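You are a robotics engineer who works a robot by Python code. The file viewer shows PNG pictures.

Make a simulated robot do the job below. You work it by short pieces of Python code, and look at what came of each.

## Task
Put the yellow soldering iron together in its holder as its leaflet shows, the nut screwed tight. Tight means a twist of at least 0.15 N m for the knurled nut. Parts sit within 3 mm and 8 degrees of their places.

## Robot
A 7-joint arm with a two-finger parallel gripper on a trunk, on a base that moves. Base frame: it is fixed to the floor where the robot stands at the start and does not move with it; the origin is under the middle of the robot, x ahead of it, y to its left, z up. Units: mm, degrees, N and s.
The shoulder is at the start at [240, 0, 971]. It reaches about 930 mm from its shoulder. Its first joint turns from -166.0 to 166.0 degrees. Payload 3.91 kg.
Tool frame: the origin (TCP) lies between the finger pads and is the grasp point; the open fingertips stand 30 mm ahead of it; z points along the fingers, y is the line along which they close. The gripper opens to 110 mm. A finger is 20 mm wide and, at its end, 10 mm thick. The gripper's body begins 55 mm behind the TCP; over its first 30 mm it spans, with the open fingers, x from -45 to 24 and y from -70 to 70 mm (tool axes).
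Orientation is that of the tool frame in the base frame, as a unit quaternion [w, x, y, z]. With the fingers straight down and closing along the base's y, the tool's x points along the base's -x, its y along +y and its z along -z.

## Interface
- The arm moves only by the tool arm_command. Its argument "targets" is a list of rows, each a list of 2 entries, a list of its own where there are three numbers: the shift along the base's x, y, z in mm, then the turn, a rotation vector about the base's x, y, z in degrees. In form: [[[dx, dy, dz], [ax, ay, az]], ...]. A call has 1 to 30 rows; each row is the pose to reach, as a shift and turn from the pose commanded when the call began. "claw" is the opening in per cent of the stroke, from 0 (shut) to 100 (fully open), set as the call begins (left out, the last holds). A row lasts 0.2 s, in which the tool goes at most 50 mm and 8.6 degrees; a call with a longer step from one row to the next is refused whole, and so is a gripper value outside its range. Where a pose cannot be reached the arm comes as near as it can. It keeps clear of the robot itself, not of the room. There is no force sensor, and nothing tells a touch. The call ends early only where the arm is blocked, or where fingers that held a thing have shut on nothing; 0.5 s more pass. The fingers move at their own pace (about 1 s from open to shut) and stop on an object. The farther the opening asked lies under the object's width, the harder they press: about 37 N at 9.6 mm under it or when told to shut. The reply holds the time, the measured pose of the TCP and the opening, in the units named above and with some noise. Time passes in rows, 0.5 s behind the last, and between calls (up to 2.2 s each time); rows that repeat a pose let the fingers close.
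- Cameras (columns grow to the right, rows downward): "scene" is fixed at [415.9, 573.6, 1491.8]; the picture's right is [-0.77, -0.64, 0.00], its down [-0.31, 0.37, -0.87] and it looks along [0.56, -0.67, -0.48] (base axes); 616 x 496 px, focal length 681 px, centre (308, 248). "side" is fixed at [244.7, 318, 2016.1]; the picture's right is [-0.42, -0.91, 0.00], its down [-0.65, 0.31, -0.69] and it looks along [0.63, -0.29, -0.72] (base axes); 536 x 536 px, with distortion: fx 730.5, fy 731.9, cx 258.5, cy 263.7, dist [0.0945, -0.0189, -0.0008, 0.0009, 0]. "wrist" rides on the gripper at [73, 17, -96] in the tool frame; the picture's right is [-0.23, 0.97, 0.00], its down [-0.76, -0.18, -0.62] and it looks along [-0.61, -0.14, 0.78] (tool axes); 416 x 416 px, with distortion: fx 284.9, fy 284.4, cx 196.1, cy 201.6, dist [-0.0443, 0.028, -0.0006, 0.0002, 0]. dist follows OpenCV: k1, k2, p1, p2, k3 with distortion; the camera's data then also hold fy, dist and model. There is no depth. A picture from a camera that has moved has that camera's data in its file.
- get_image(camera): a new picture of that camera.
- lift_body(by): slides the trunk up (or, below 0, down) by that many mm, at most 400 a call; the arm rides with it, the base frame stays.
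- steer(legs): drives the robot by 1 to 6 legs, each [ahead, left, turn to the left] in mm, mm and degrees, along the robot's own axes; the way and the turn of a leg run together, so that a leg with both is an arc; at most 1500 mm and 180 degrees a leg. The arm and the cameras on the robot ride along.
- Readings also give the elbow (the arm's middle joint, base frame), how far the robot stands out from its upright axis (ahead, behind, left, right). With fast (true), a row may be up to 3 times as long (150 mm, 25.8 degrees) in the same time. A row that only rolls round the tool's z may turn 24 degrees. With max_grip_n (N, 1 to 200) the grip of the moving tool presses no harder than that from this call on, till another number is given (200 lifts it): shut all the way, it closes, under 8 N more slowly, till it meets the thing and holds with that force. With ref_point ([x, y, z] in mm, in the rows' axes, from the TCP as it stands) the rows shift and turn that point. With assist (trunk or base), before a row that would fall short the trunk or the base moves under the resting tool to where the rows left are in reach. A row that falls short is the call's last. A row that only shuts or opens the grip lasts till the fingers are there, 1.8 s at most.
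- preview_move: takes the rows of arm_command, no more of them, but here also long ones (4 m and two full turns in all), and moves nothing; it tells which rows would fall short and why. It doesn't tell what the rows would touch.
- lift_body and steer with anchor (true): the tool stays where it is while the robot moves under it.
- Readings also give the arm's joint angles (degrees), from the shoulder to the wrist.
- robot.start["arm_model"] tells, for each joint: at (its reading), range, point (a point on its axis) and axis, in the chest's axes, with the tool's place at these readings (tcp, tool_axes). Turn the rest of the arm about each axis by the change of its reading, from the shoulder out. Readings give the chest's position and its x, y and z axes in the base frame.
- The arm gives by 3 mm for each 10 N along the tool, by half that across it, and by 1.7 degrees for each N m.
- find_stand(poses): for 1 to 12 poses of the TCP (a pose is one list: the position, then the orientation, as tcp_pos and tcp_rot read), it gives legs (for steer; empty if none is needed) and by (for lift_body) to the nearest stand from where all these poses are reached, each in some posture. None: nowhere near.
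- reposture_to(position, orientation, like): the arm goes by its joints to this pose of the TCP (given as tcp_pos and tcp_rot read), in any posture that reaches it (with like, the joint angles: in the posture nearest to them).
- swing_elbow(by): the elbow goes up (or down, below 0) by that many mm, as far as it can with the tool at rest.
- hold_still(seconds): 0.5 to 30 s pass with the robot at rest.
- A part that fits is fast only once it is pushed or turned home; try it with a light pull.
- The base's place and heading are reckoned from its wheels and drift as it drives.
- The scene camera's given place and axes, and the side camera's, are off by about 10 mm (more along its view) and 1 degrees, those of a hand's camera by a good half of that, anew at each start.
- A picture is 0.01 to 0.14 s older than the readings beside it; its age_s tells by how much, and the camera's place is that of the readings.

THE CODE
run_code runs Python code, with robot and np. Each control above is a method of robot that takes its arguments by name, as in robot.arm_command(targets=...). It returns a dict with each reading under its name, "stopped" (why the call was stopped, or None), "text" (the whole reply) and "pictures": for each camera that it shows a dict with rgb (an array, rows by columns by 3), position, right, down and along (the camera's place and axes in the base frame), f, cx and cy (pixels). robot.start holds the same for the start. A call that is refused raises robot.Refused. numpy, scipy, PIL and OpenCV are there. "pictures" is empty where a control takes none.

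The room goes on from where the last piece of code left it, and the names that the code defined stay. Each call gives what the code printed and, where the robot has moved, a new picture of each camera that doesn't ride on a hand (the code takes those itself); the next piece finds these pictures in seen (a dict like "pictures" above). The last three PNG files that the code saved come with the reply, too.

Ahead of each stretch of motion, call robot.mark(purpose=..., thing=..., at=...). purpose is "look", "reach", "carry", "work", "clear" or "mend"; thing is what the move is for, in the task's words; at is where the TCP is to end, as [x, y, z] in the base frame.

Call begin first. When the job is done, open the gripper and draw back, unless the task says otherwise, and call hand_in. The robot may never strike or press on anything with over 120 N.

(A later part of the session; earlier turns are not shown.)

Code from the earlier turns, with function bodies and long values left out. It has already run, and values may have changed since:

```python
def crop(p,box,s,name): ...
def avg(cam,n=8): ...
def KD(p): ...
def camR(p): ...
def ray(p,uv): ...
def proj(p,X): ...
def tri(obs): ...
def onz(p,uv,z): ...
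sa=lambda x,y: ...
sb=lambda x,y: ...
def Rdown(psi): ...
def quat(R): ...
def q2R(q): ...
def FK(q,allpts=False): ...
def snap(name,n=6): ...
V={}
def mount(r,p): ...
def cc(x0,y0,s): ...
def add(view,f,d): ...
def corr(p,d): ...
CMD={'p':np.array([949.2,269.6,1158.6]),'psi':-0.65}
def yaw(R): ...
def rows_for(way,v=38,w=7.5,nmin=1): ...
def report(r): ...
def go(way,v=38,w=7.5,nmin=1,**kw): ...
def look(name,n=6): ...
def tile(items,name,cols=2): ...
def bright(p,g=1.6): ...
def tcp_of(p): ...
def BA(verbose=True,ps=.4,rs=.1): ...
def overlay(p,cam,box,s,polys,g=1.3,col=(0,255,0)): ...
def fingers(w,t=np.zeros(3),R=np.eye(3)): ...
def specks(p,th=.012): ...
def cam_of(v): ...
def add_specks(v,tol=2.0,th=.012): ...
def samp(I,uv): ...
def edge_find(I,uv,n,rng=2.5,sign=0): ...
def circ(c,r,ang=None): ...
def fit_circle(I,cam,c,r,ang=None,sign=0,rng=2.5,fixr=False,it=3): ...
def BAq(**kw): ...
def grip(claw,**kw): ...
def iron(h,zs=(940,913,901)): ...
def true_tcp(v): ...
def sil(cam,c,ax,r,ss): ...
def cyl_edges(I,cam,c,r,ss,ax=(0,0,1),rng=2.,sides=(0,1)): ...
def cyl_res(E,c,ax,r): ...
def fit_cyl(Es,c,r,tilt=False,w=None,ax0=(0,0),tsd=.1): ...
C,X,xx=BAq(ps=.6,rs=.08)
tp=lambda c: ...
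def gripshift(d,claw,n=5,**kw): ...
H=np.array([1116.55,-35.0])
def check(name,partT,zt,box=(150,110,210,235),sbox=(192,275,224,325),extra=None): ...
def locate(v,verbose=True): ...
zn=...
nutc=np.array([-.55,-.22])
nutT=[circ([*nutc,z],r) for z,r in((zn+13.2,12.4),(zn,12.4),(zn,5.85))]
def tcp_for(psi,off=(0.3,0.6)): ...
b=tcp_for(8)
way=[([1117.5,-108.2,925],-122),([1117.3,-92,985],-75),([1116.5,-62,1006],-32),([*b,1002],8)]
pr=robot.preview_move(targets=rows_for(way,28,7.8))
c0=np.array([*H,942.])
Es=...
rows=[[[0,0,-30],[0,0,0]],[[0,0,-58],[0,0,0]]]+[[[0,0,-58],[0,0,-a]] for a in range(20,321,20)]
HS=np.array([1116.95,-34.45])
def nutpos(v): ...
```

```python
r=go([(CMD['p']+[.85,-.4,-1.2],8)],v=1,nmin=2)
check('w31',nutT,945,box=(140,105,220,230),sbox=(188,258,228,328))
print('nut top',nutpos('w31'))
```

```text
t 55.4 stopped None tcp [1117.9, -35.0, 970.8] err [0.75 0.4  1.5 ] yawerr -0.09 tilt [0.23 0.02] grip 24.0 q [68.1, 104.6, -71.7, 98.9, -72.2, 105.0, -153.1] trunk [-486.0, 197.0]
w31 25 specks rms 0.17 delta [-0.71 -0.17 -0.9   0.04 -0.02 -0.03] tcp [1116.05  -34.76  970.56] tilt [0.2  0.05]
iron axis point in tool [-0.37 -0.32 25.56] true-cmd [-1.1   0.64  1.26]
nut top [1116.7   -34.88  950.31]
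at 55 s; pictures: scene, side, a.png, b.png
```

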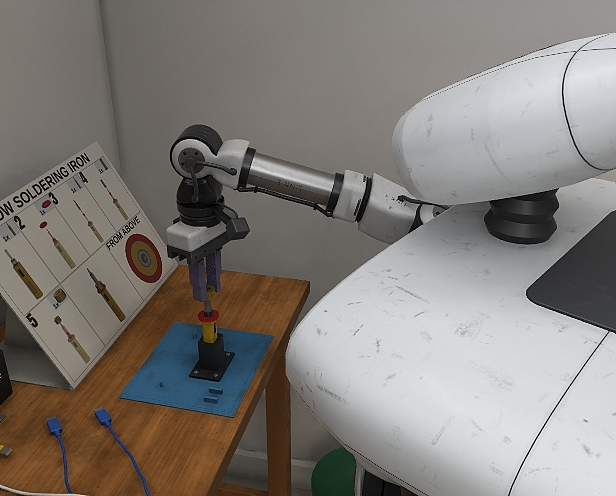

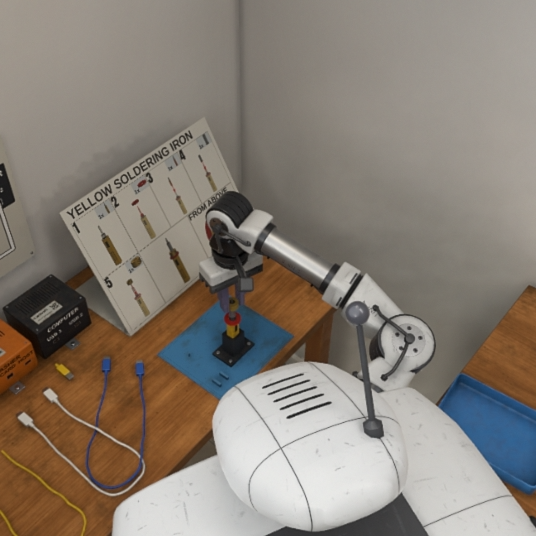

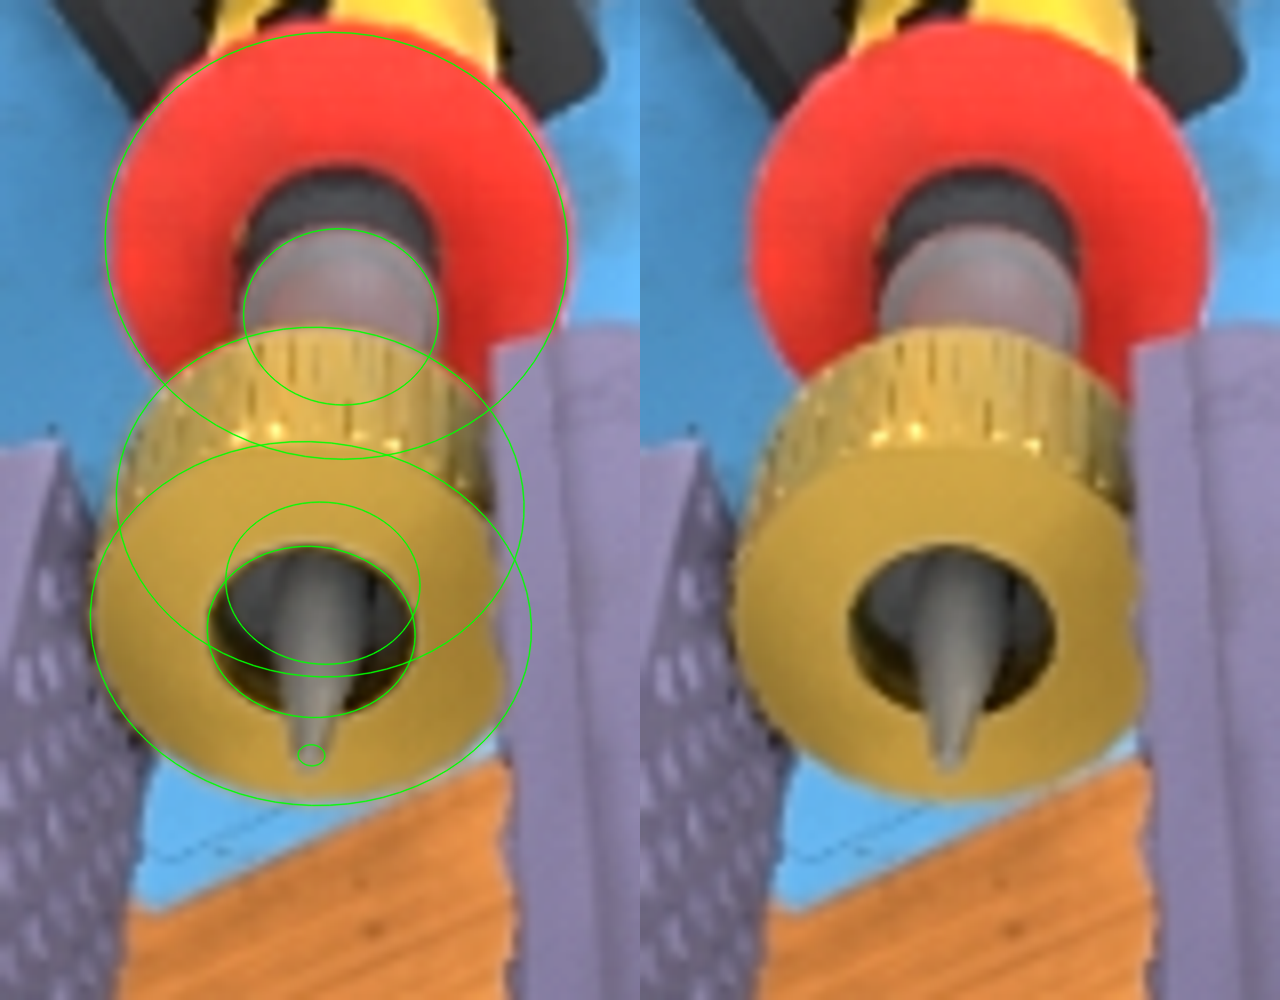

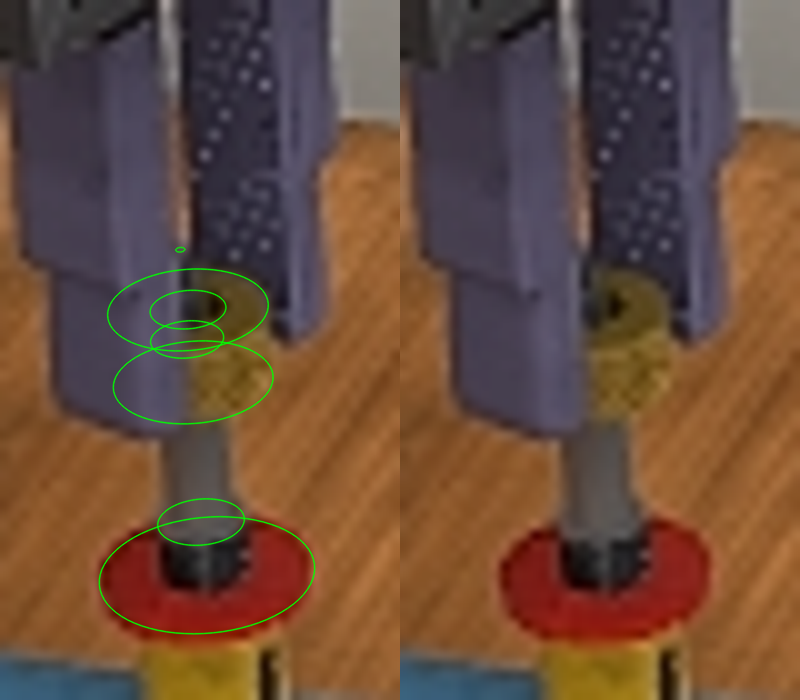

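```python
r=go([(CMD['p']+[.25,.2,-1],8),(CMD['p']+[.25,.2,-7],8)],v=2)
check('w32',nutT,945,box=(140,105,220,230),sbox=(188,258,228,328))
print('nut top',nutpos('w32'))
```

```text
t 56.6 stopped None tcp [1117.5, -33.9, 967.8] err [0.1 1.3 5.5] yawerr 0.02 tilt [0.45 0.15] grip 24.2 q [68.1, 104.3, -71.9, 99.2, -72.5, 104.6, -153.0] trunk [-486.0, 197.0]
w32 27 specks rms 0.13 delta [-0.22 -0.08 -0.22 -0.03  0.    0.03] tcp [1116.45  -34.19  967.9 ] tilt [0.31 0.12]
iron axis point in tool [ 0.14 -0.85 22.9 ] true-cmd [-0.95  1.01  5.6 ]
nut top [1117.13  -34.29  947.66]
at 57 s; pictures: scene, side, a.png, b.png
```

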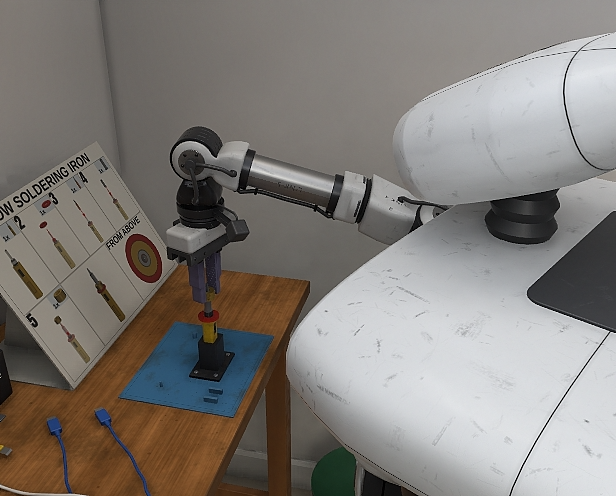

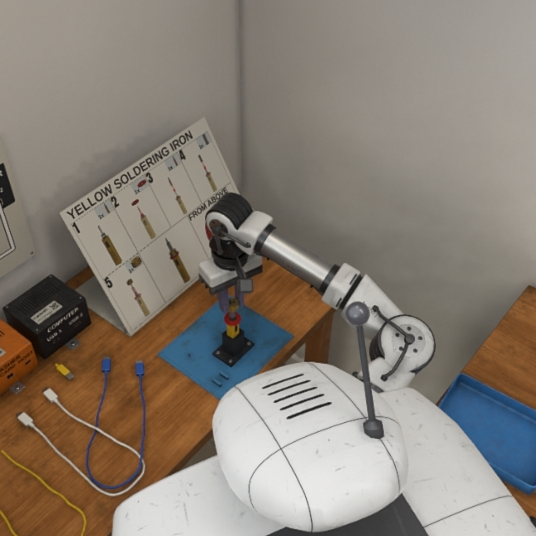

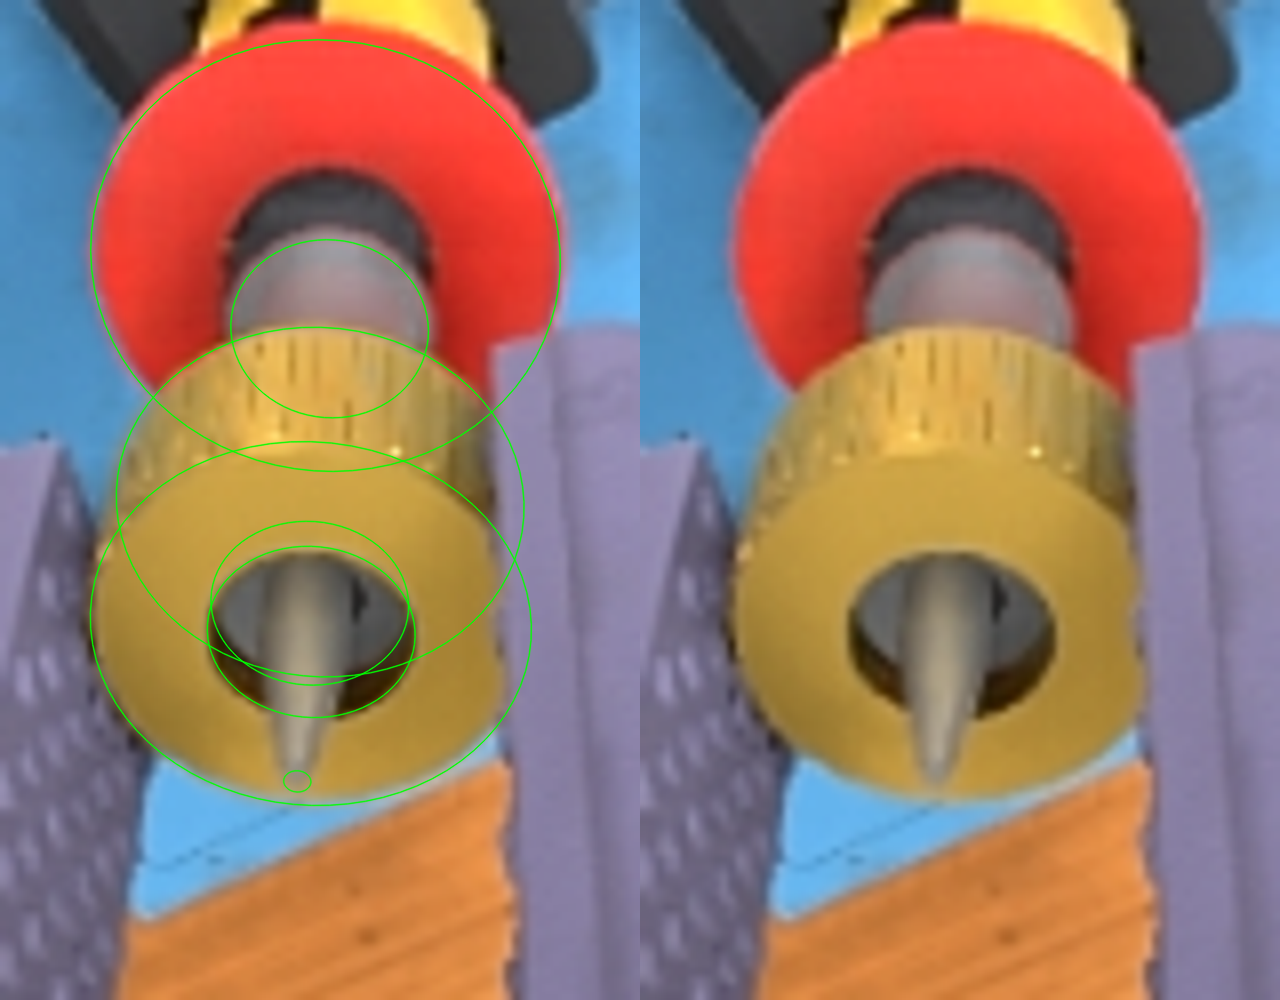

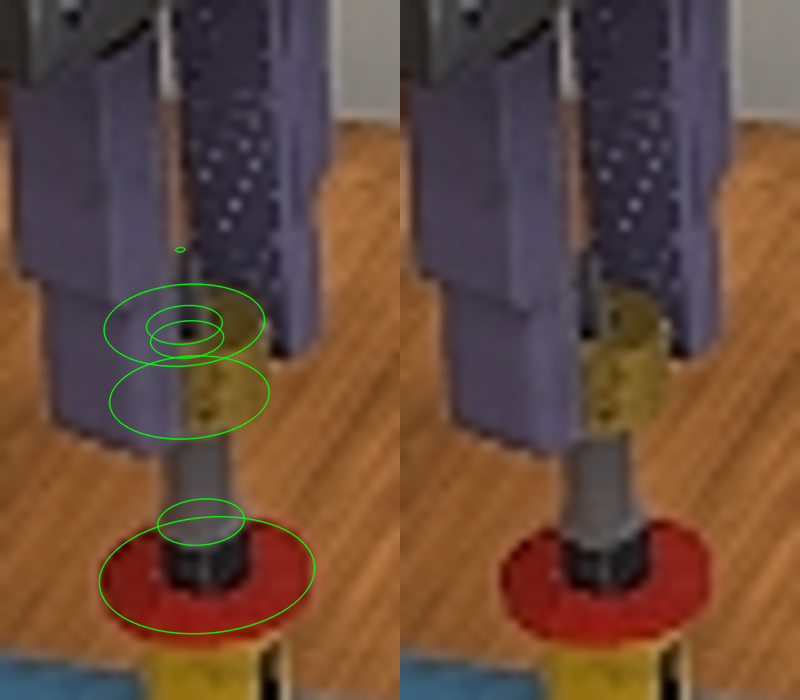

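```python
V['w32']=dict(look('w32',16));locate('w32')
def gam(p,g=.6): return (255*np.clip(p['float']/170,0,1)**g).astype(np.uint8)
tile([(gam(V[k]),(160,166,200,208),16) for k in('w31','w32')],'a.png')
tile([(gam(V[k],.9),(145,135,215,210),9) for k in('w31','w32')],'b.png')
for k in('w29','w30','w31','w32'):
    I=V[k]['float'];Y=I[...,0]-I[...,2]
    out=[]
    for z,rad,ang in((zn,5.85,np.r_[-15:45:3]),(zn,5.85,np.r_[130:165:2,228:265:2]),(zn,12.3,np.r_[160:182:2,206:235:2]),(zn+13.2,12.4,np.r_[-10:40:2])):
        ang=np.radians(ang);c=np.r_[nutc,z];uv=proj(C['T'],circ(c,rad,ang));n=np.tile([0,1.],(len(uv),1))
        e,g=edge_find(Y if rad<6 else I,uv,n,2.5);out.append(np.median((e-uv)[:,1]))
    print(k,'row shifts: hole near, hole far, rim far, bottom near',np.array(out))
```

```text
w32 27 specks rms 0.13 delta [-0.23 -0.11 -0.24 -0.04  0.    0.03] tcp [1116.43  -34.19  967.91] tilt [0.31 0.12]
w29 row shifts: hole near, hole far, rim far, bottom near [-0.25  0.    0.1  -0.1 ]
w30 row shifts: hole near, hole far, rim far, bottom near [ 0.1 -0.2 -0.2 -0.1]
w31 row shifts: hole near, hole far, rim far, bottom near [ 0.   -0.1  -0.15 -0.1 ]
w32 row shifts: hole near, hole far, rim far, bottom near [ 0.5  0.3 -0.3 -0.1]
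at 57 s; pictures: a.png, b.png
```

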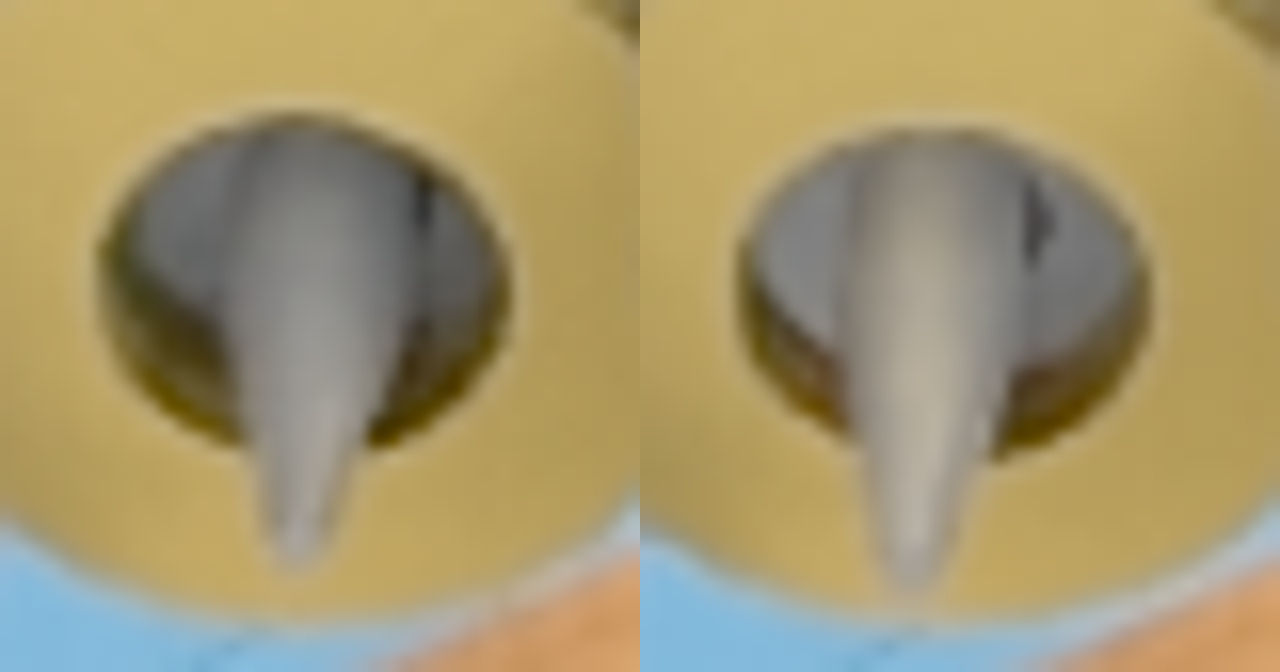

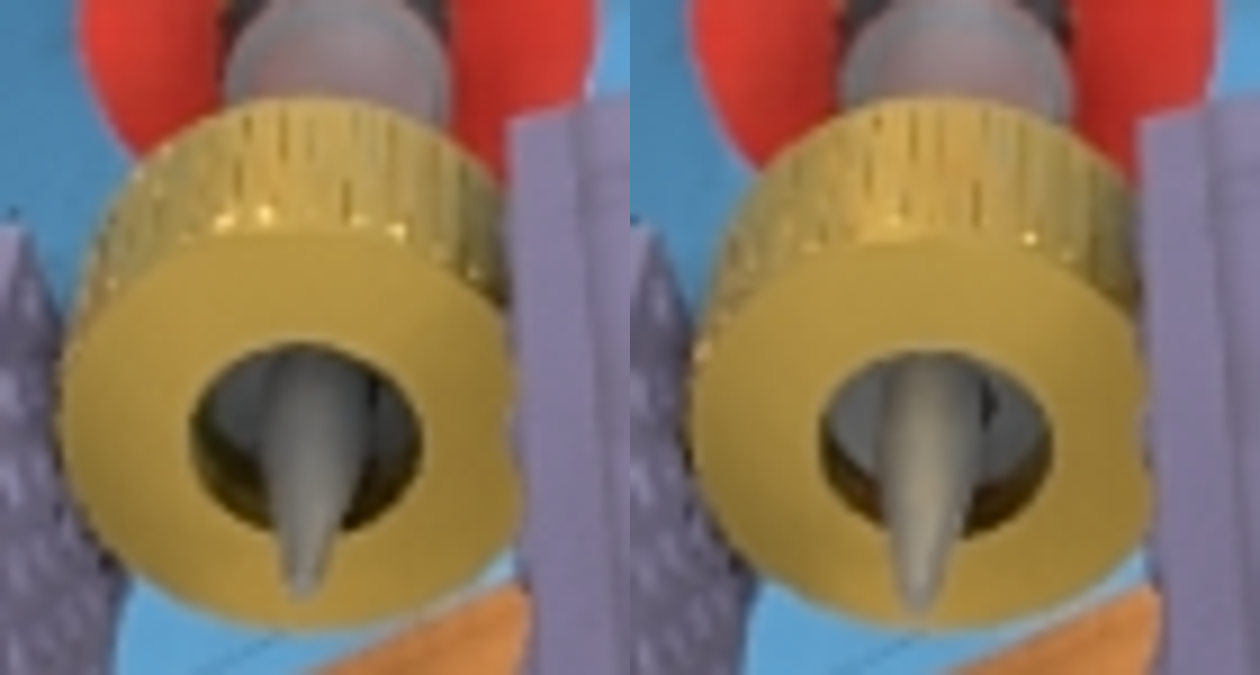

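```python
robot.mark(purpose='mend',thing='knurled nut',at=[1116,-34.5,966])
b=CMD['p'].copy()
r=go([(b+[-.4,-.1,3.4],6),(b+[-.75,-.25,3.2],2),(b+[-.75,-.25,2.2],-2)],v=2,w=2.5)
check('w33',nutT,945,box=(140,105,220,230),sbox=(188,258,228,328))
print('nut top',nutpos('w33'))
tile([(gam(V[k]),(160,166,200,208),16) for k in('w32','w33')],'b.png')
```

```text
t 58.1 stopped None tcp [1117.6, -34.2, 967.7] err [0.95 1.25 3.2 ] yawerr 0.05 tilt [0.12 0.34] grip 23.8 q [68.3, 105.1, -72.6, 99.0, -71.6, 103.9, -143.4] trunk [-486.0, 197.0]
w33 27 specks rms 0.13 delta [ 0.48  0.04 -1.09 -0.01  0.04 -0.05] tcp [1116.59  -34.55  967.86] tilt [0.05 0.25]
iron axis point in tool [ 0.04 -0.55 22.86] true-cmd [-0.06  0.9   3.36]
nut top [1117.15  -34.7   947.62]
at 58 s; pictures: scene, side, a.png, b.png
```

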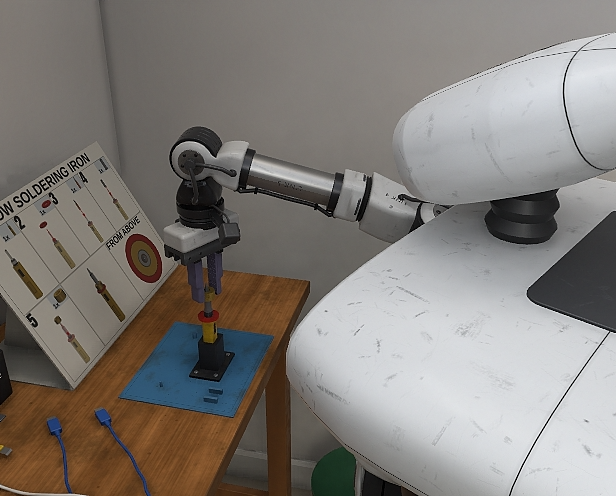

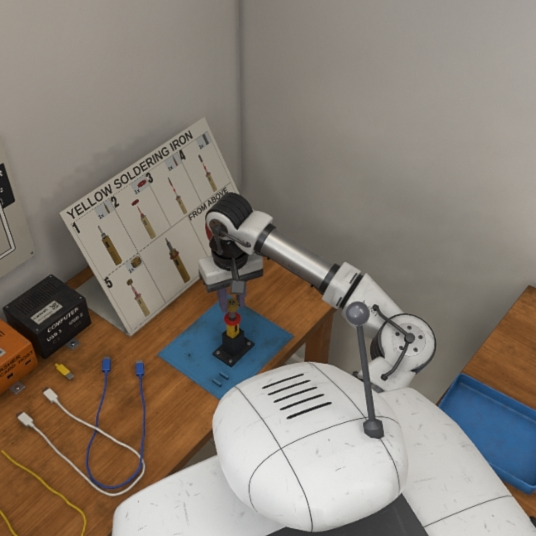

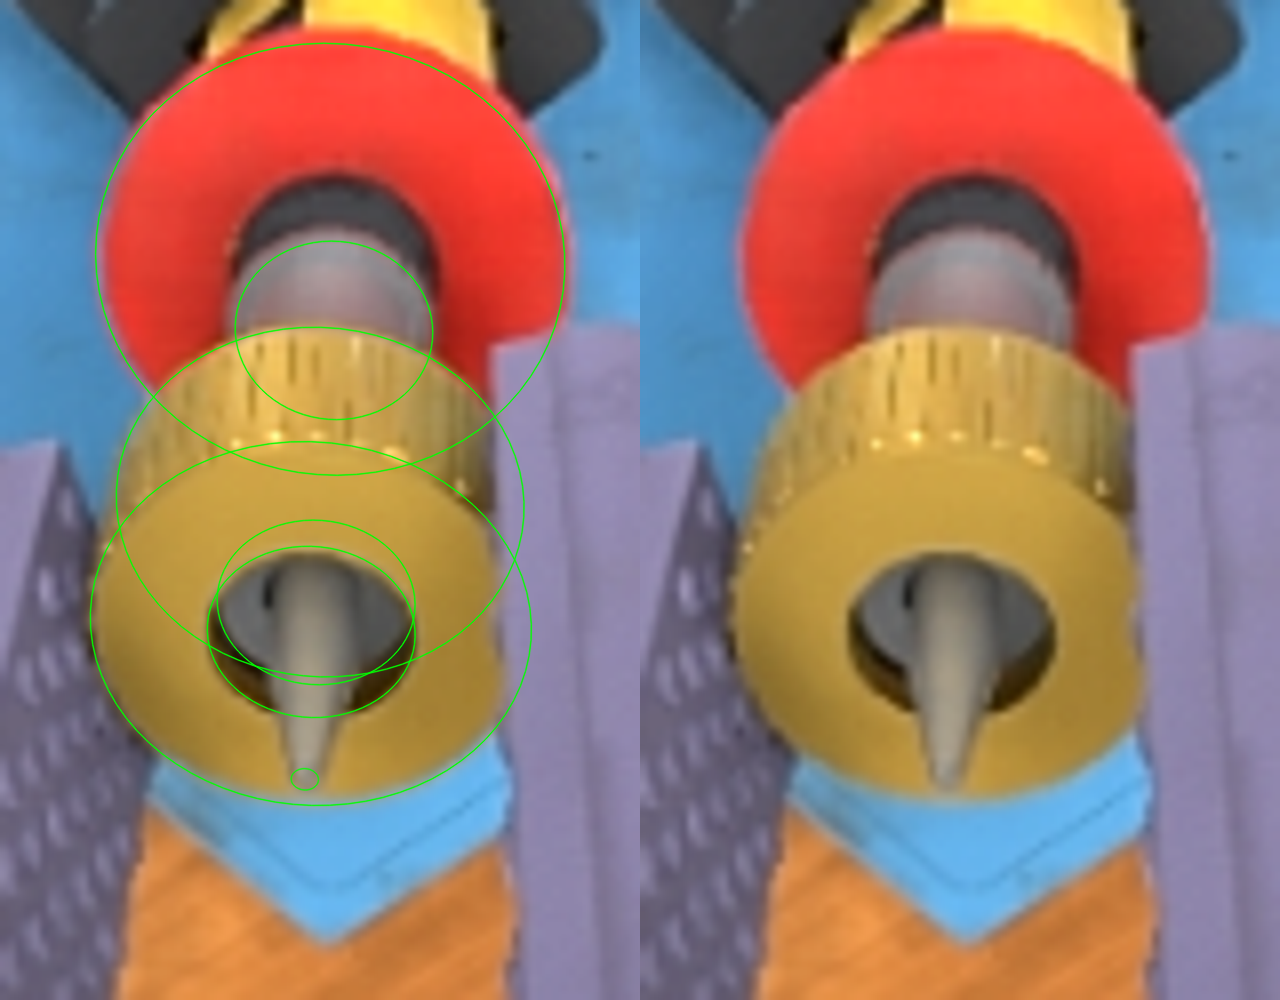

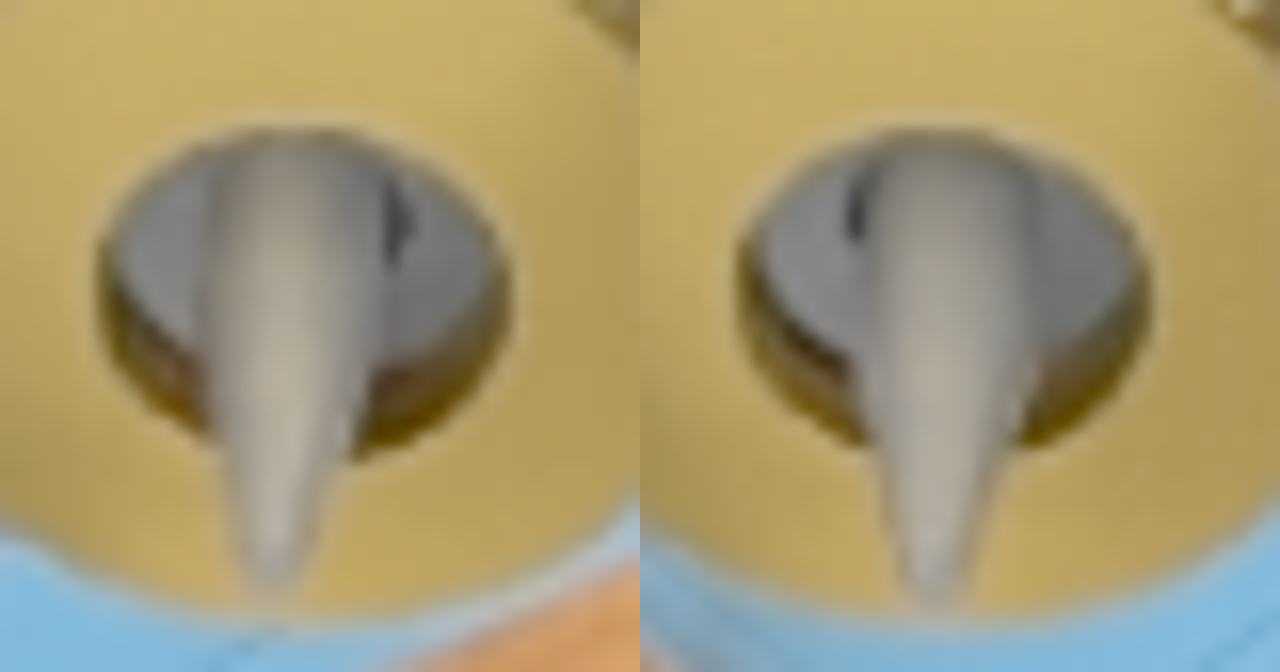

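```python
b=CMD['p'].copy()
r=go([(b+[-.4,.15,.7],-2),(b+[-1.6,.7,.5],-2)],v=.6)
check('w34',nutT,945,box=(140,105,220,230),sbox=(188,258,228,328))
print('nut top',nutpos('w34'))
tile([(gam(V[k]),(160,166,200,208),16) for k in('w33','w34')],'b.png')
```

```text
t 59.1 stopped None tcp [1115.1, -34.5, 967.9] err [0.05 0.25 2.9 ] yawerr 0.05 tilt [0.12 0.34] grip 23.8 q [68.5, 105.1, -72.5, 99.3, -71.5, 103.9, -143.2] trunk [-486.0, 197.0]
w34 27 specks rms 0.20 delta [ 0.16 -0.94 -0.6  -0.   -0.03 -0.01] tcp [1115.12  -34.45  967.88] tilt [-0.07  0.37]
iron axis point in tool [-1.48 -0.64 22.88] true-cmd [0.07 0.3  2.88]
nut top [1115.64  -34.56  947.64]
at 59 s; pictures: scene, side, a.png, b.png
```

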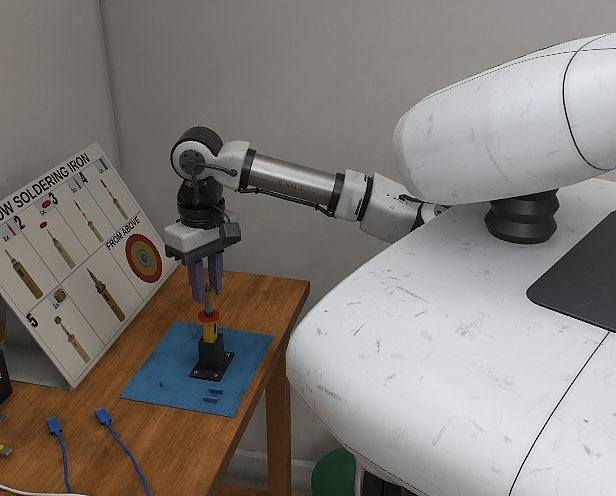

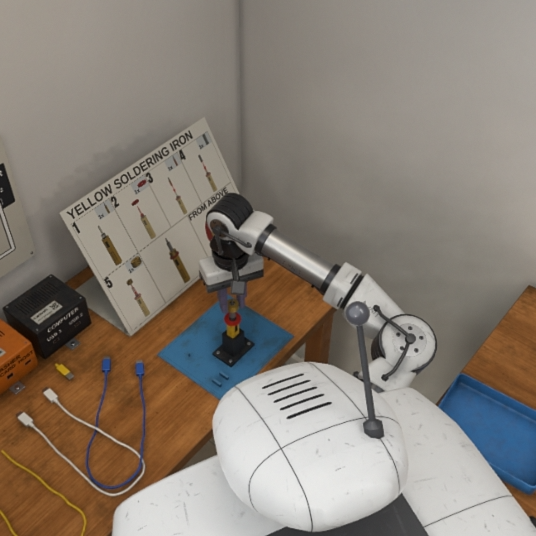

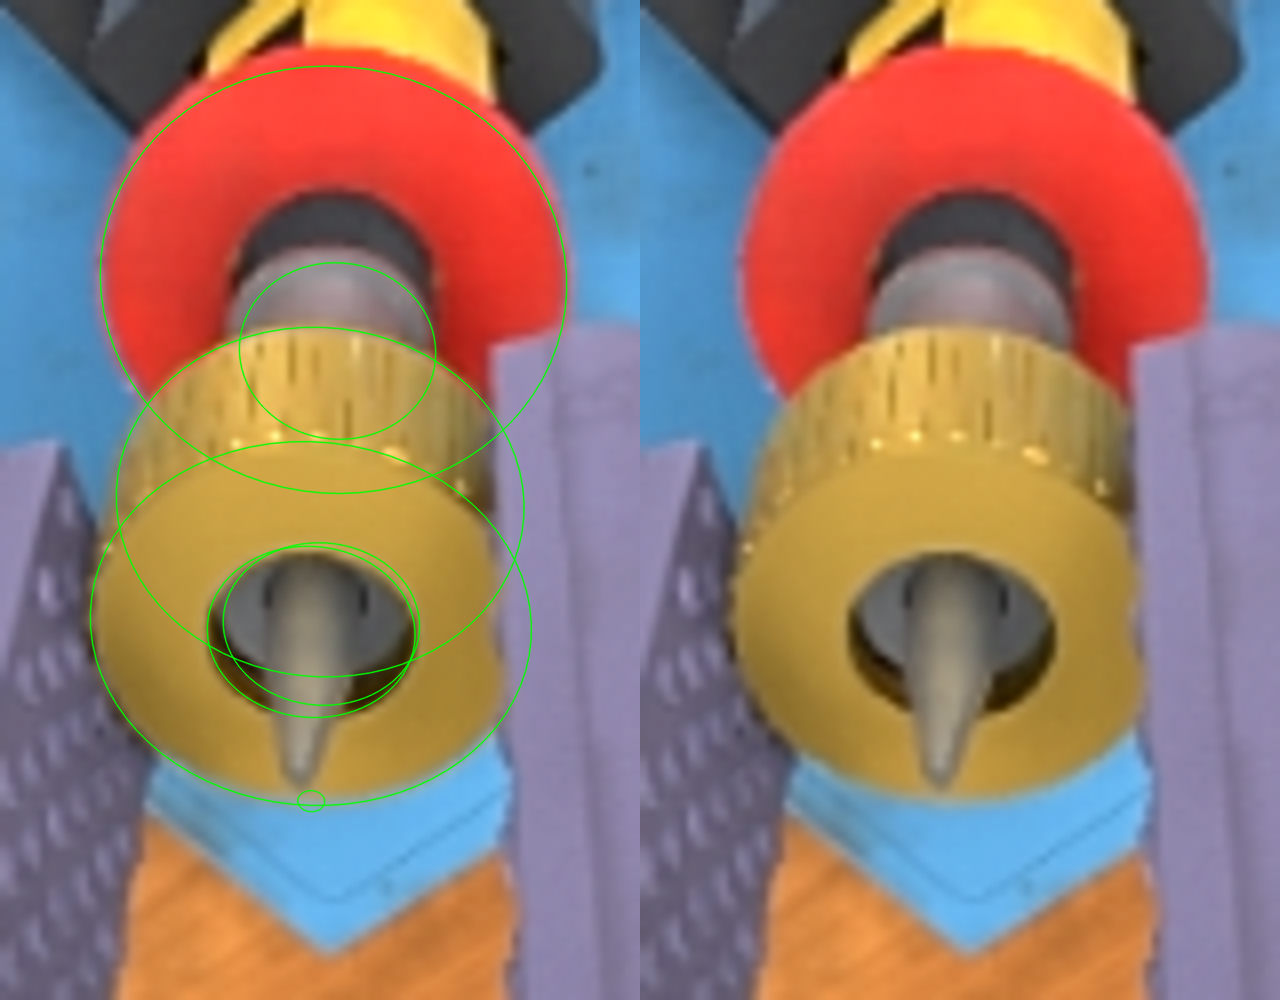

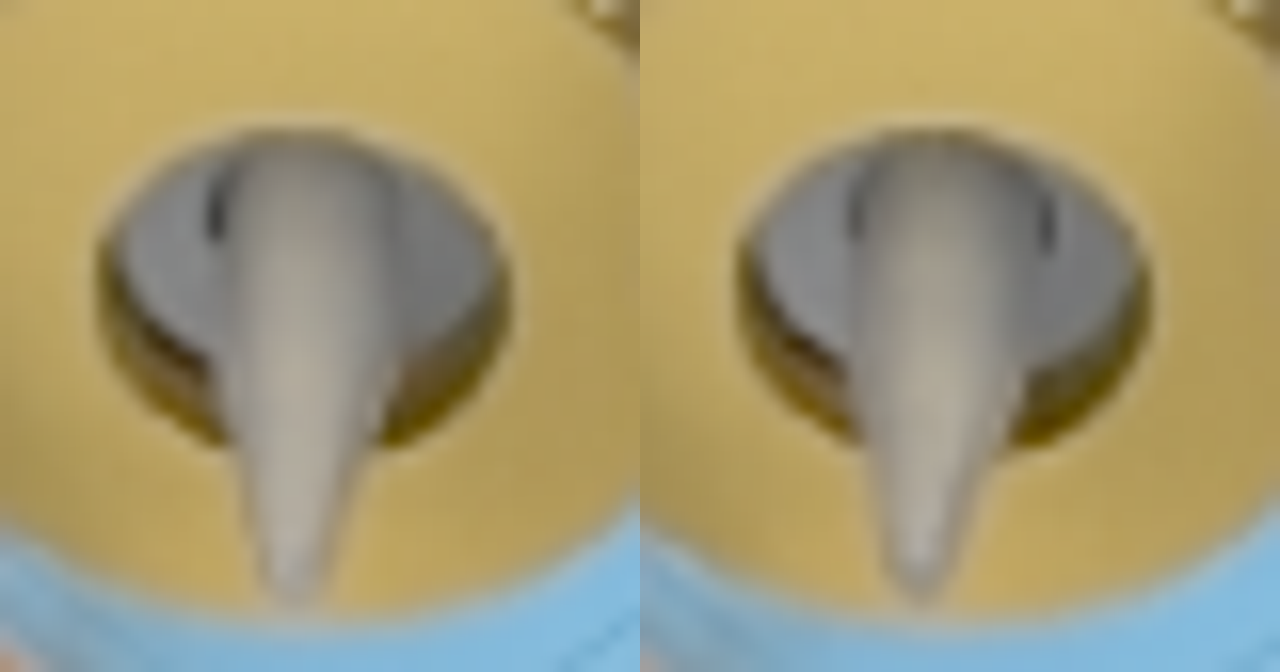

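```python
b=CMD['p'].copy()
r=go([(b+[0.1,0,3.2],-2)],v=1.6)
check('w35',nutT,945,box=(140,105,220,230),sbox=(188,258,228,328))
print('nut top',nutpos('w35'))
tile([(gam(V[k]),(160,166,200,208),16) for k in('w34','w35')],'b.png')
def sleevetop(k,c0,z=945):
    I=V[k]['float'];Y=I[...,2]
    d=C[k]['position'][:2]-c0[:2];a=np.degrees(np.arctan2(d[1],d[0]))
    return fit_circle(Y,C[k],[c0[0],c0[1],z],5.6,ang=a+np.r_[85:145:2,215:275:2],sign=-1,rng=2.5,fixr=True)
for k in('w32','w33','w34','w35'):
    n=nutpos(k);s=sleevetop(k,n);print(k,n,s,s[0]-n)
```

```text
t 60.2 stopped None tcp [1115.4, -33.6, 969.3] err [0.25 1.15 1.1 ] yawerr 0.05 tilt [0.01 0.34] grip 23.8 q [68.5, 105.3, -72.2, 99.3, -71.2, 104.1, -143.2] trunk [-486.0, 197.0]
w35 23 specks rms 0.13 delta [ 0.3  -0.52 -0.66 -0.    0.    0.05] tcp [1114.13  -33.64  969.83] tilt [-0.02  0.37]
iron axis point in tool [-2.48 -1.44 24.82] true-cmd [-1.02  1.11  1.63]
nut top [1114.66  -33.75  949.59]
w32 [1117.12  -34.29  947.66] (array([1116.5 ,  -34.29,  945.  ]), 5.6, 0.23138576636316327) [-0.61  0.   -2.66]
w33 [1117.15  -34.7   947.62] (array([1116.43,  -34.44,  945.  ]), 5.6, 0.22375187367480875) [-0.72  0.26 -2.62]
w34 [1115.64  -34.56  947.64] (array([1115.19,  -34.34,  945.  ]), 5.6, 0.2178021666667772) [-0.45  0.22 -2.64]
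w35 [1114.66  -33.75  949.59] (array([1115.99,  -34.64,  945.  ]), 5.6, 0.19801605237501813) [ 1.33 -0.89 -4.59]
at 60 s; pictures: scene, side, a.png, b.png
```

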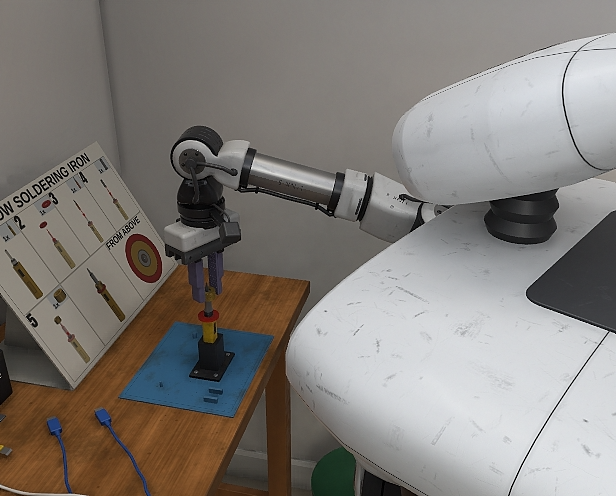

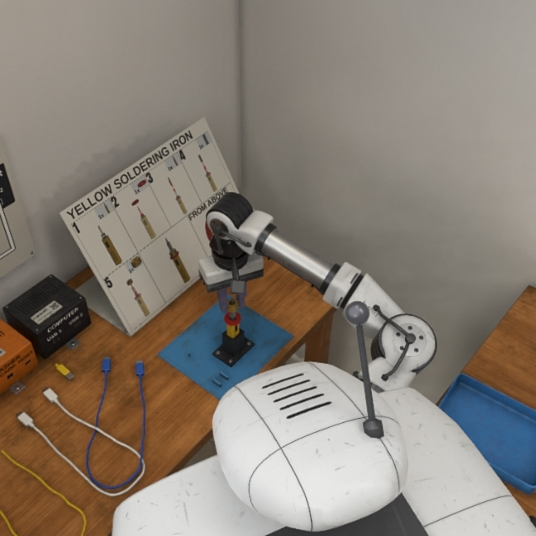

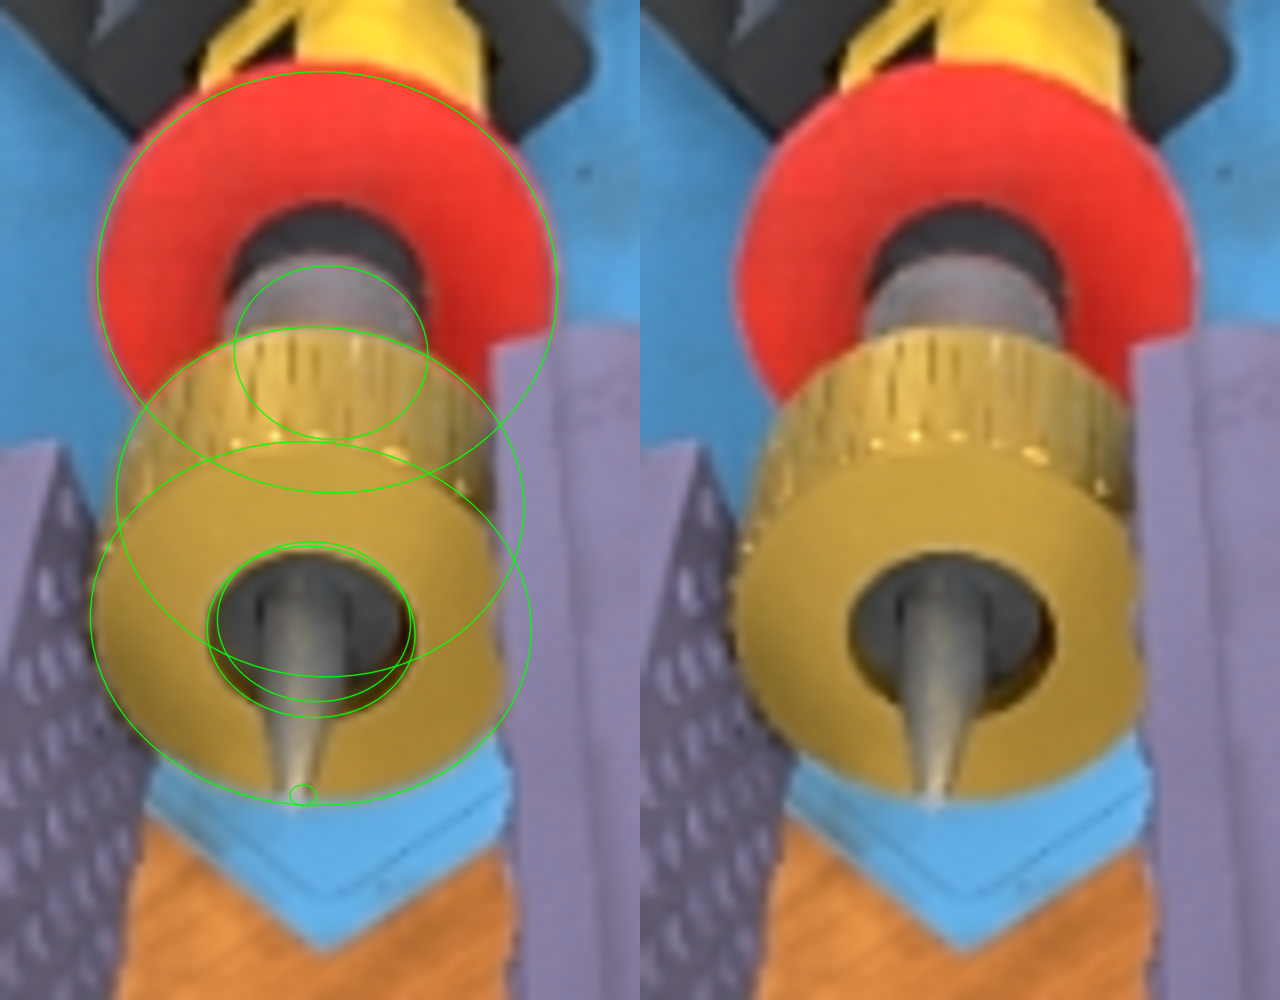

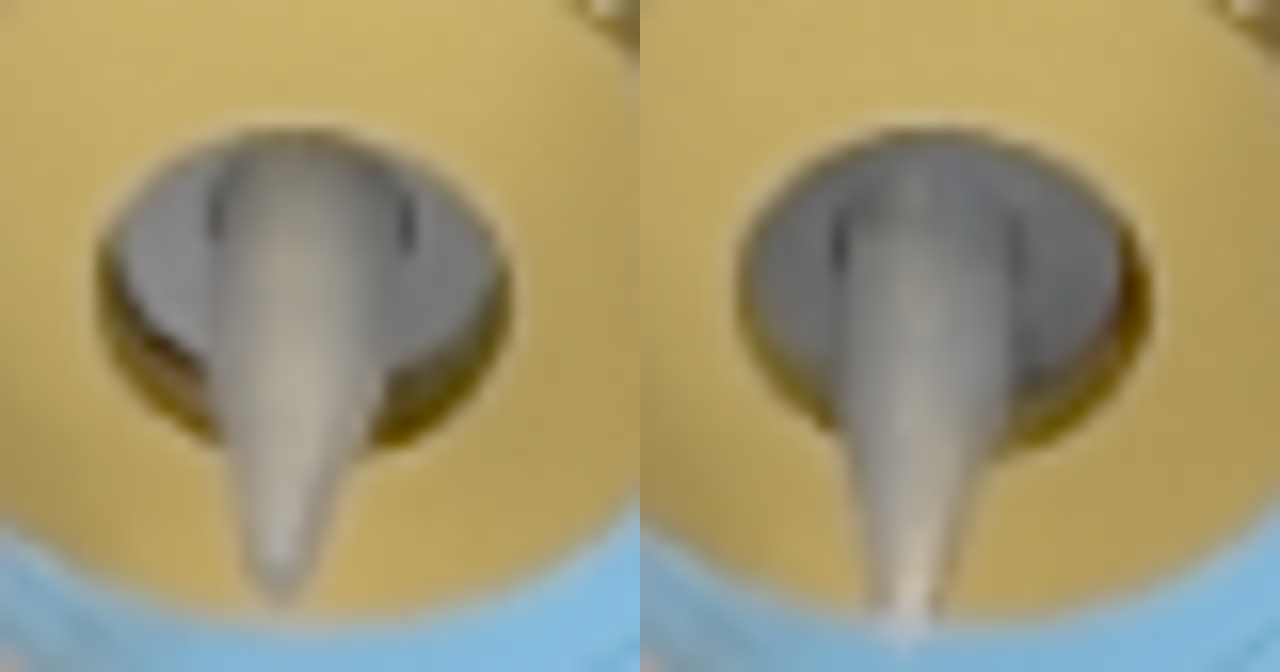

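```python
f=cc(160-40,166,16)
print(onz(C['w35'],f(927.5,240),945),onz(C['w34'],f(952,220),945))
r=go([([1116.45,-35.4,967.2],-2)],v=1,nmin=2)
check('w36',nutT,945,box=(140,105,220,230),sbox=(188,258,228,328))
tile([(gam(V[k]),(160,166,200,208),16) for k in('w34','w36')],'b.png')
for k in('w36',):
    n=nutpos(k);s=sleevetop(k,n);print(k,n,s,s[0]-n)
```

```text
[1115.73  -34.71  945.  ] [1115.01  -34.19  945.  ]
t 60.9 stopped None tcp [1116.0, -34.8, 967.9] err [-0.45  0.6   0.7 ] yawerr 0.05 tilt [0.01 0.34] grip 23.8 q [68.5, 105.1, -72.4, 99.1, -71.5, 104.1, -143.4] trunk [-486.0, 197.0]
w36 25 specks rms 0.20 delta [-0.97 -0.96 -0.46  0.03 -0.11 -0.  ] tcp [1115.47  -34.67  968.66] tilt [-0.09  0.26]
iron axis point in tool [-1.13 -0.4  23.66] true-cmd [-0.98  0.73  1.46]
w36 [1115.98  -34.82  948.42] (array([1116.58,  -34.63,  945.  ]), 5.6, 0.24140351517429742) [ 0.6   0.19 -3.42]
at 61 s; pictures: scene, side, a.png, b.png
```

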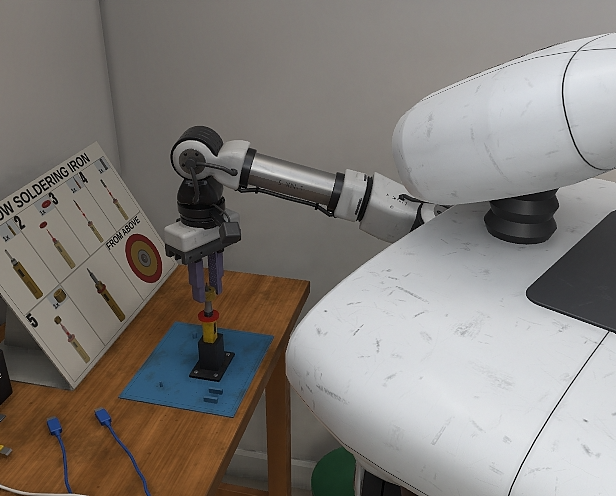

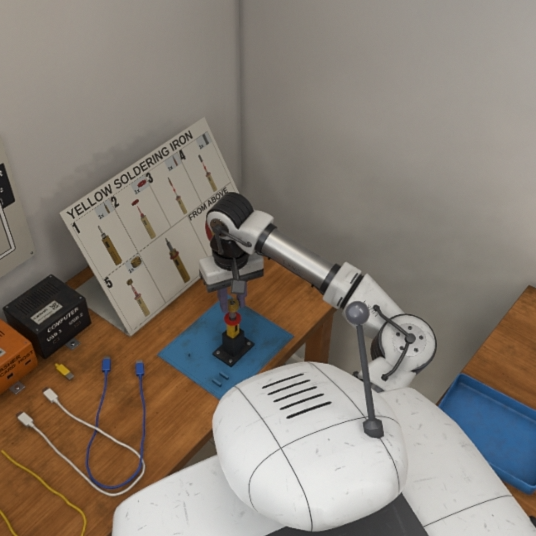

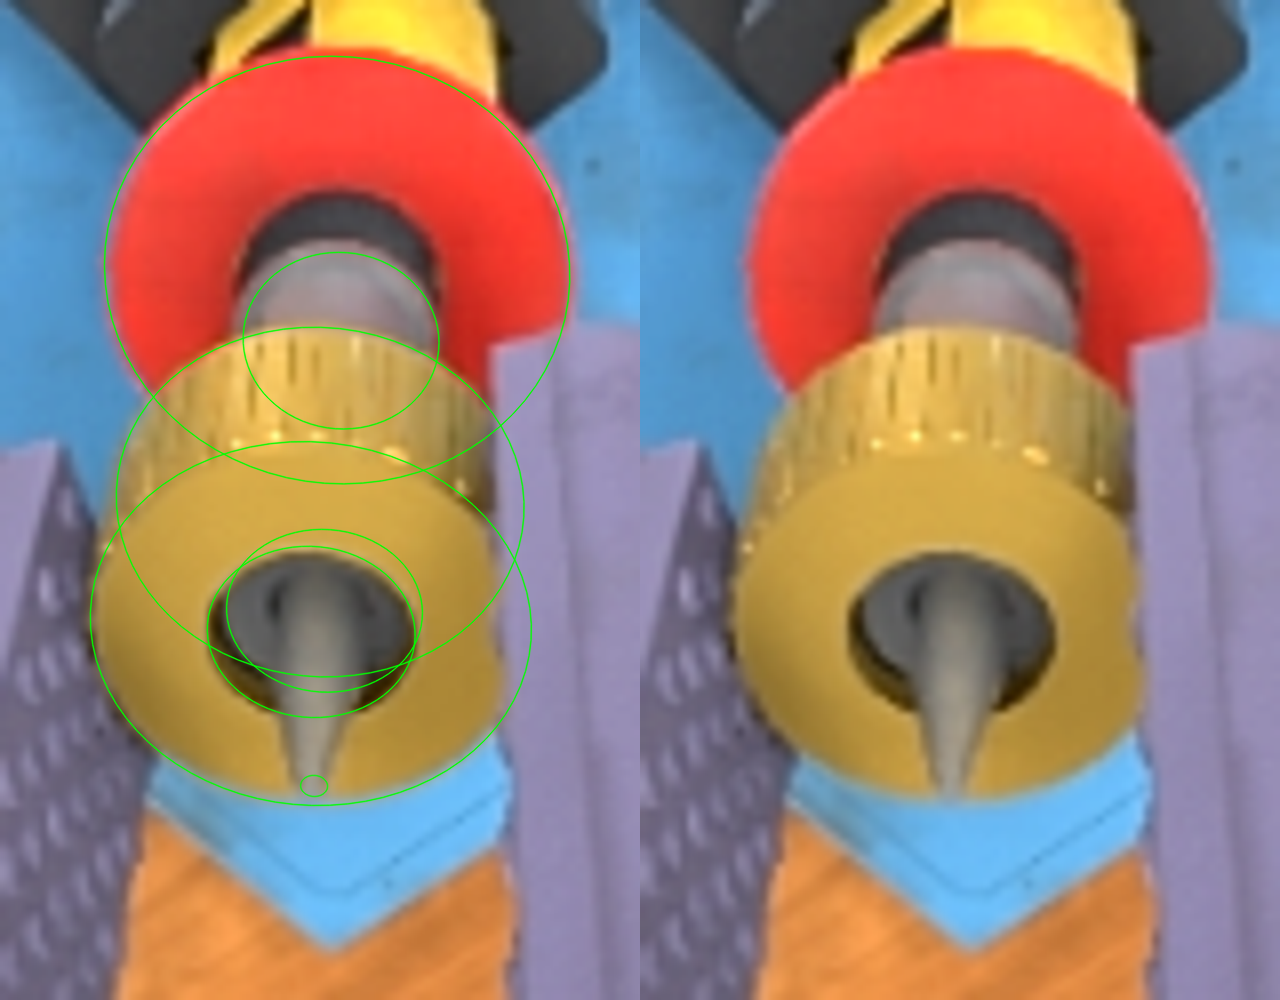

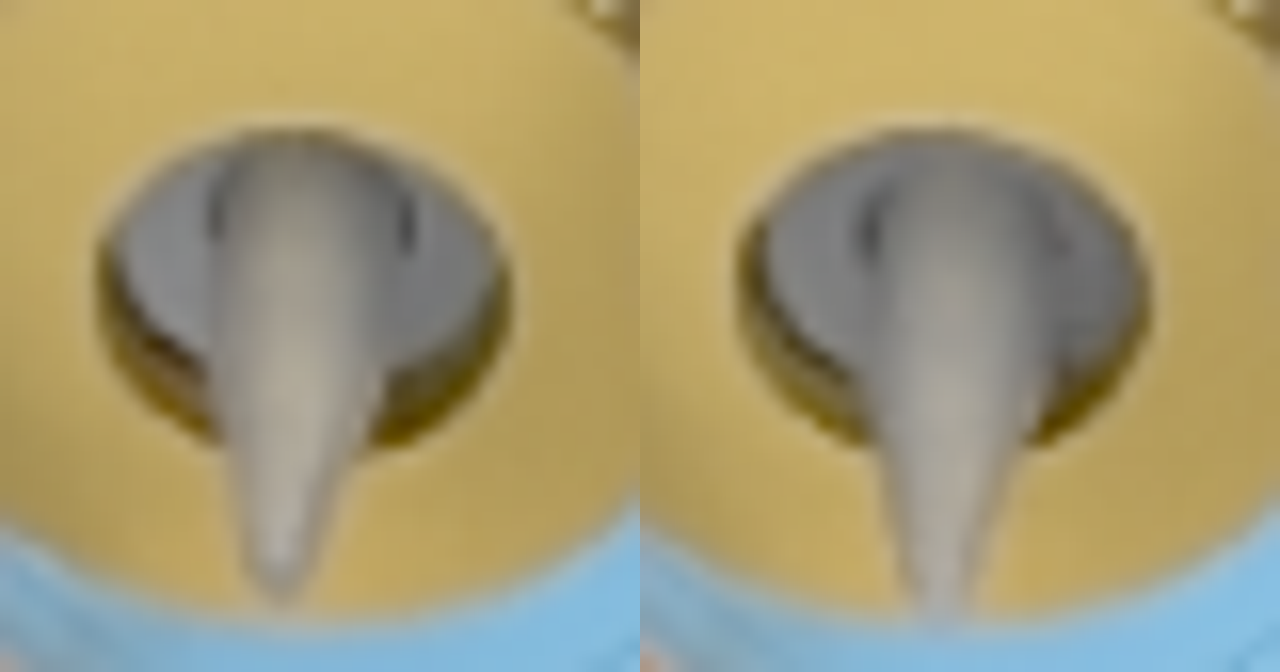

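```python
look('w36b');locate('w36b');n=nutpos('w36b');s=sleevetop('w36b',n);e=s[0]-n;print(e)
if np.hypot(e[0]-.6,e[1]-.19)<.3:
    b=CMD['p'].copy()
    r=go([(b+[.42,.1,0],-2),(b+[.42,.1,-2.5],-2)],v=.7)
    check('w37',nutT,945,box=(140,105,220,230),sbox=(188,258,228,328))
    tile([(gam(V[k]),(160,166,200,208),16) for k in('w36','w37')],'b.png')
    n=nutpos('w37');s=sleevetop('w37',n);print(n,s,s[0]-n)
```

```text
w36b 25 specks rms 0.20 delta [-1.01 -0.96 -0.44  0.04 -0.1   0.01] tcp [1115.47  -34.7   968.65] tilt [-0.09  0.28]
[ 0.58  0.19 -3.4 ]
t 62.2 stopped None tcp [1116.6, -33.7, 968.0] err [-0.27  1.6   3.3 ] yawerr 0.05 tilt [0.12 0.23] grip 23.8 q [68.3, 105.1, -72.6, 99.0, -71.6, 104.0, -143.4] trunk [-486.0, 197.0]
w37 26 specks rms 0.21 delta [ 0.46  0.44 -0.62  0.03 -0.04 -0.01] tcp [1116.37  -34.36  967.9 ] tilt [-0.06  0.27]
iron axis point in tool [-0.23 -0.75 22.9 ] true-cmd [-0.5   0.94  3.2 ]
[1116.89  -34.5   947.66] (array([1116.53,  -35.03,  945.  ]), 5.6, 0.17043176109137814) [-0.36 -0.53 -2.66]
at 62 s; pictures: scene, side, a.png, b.png
```

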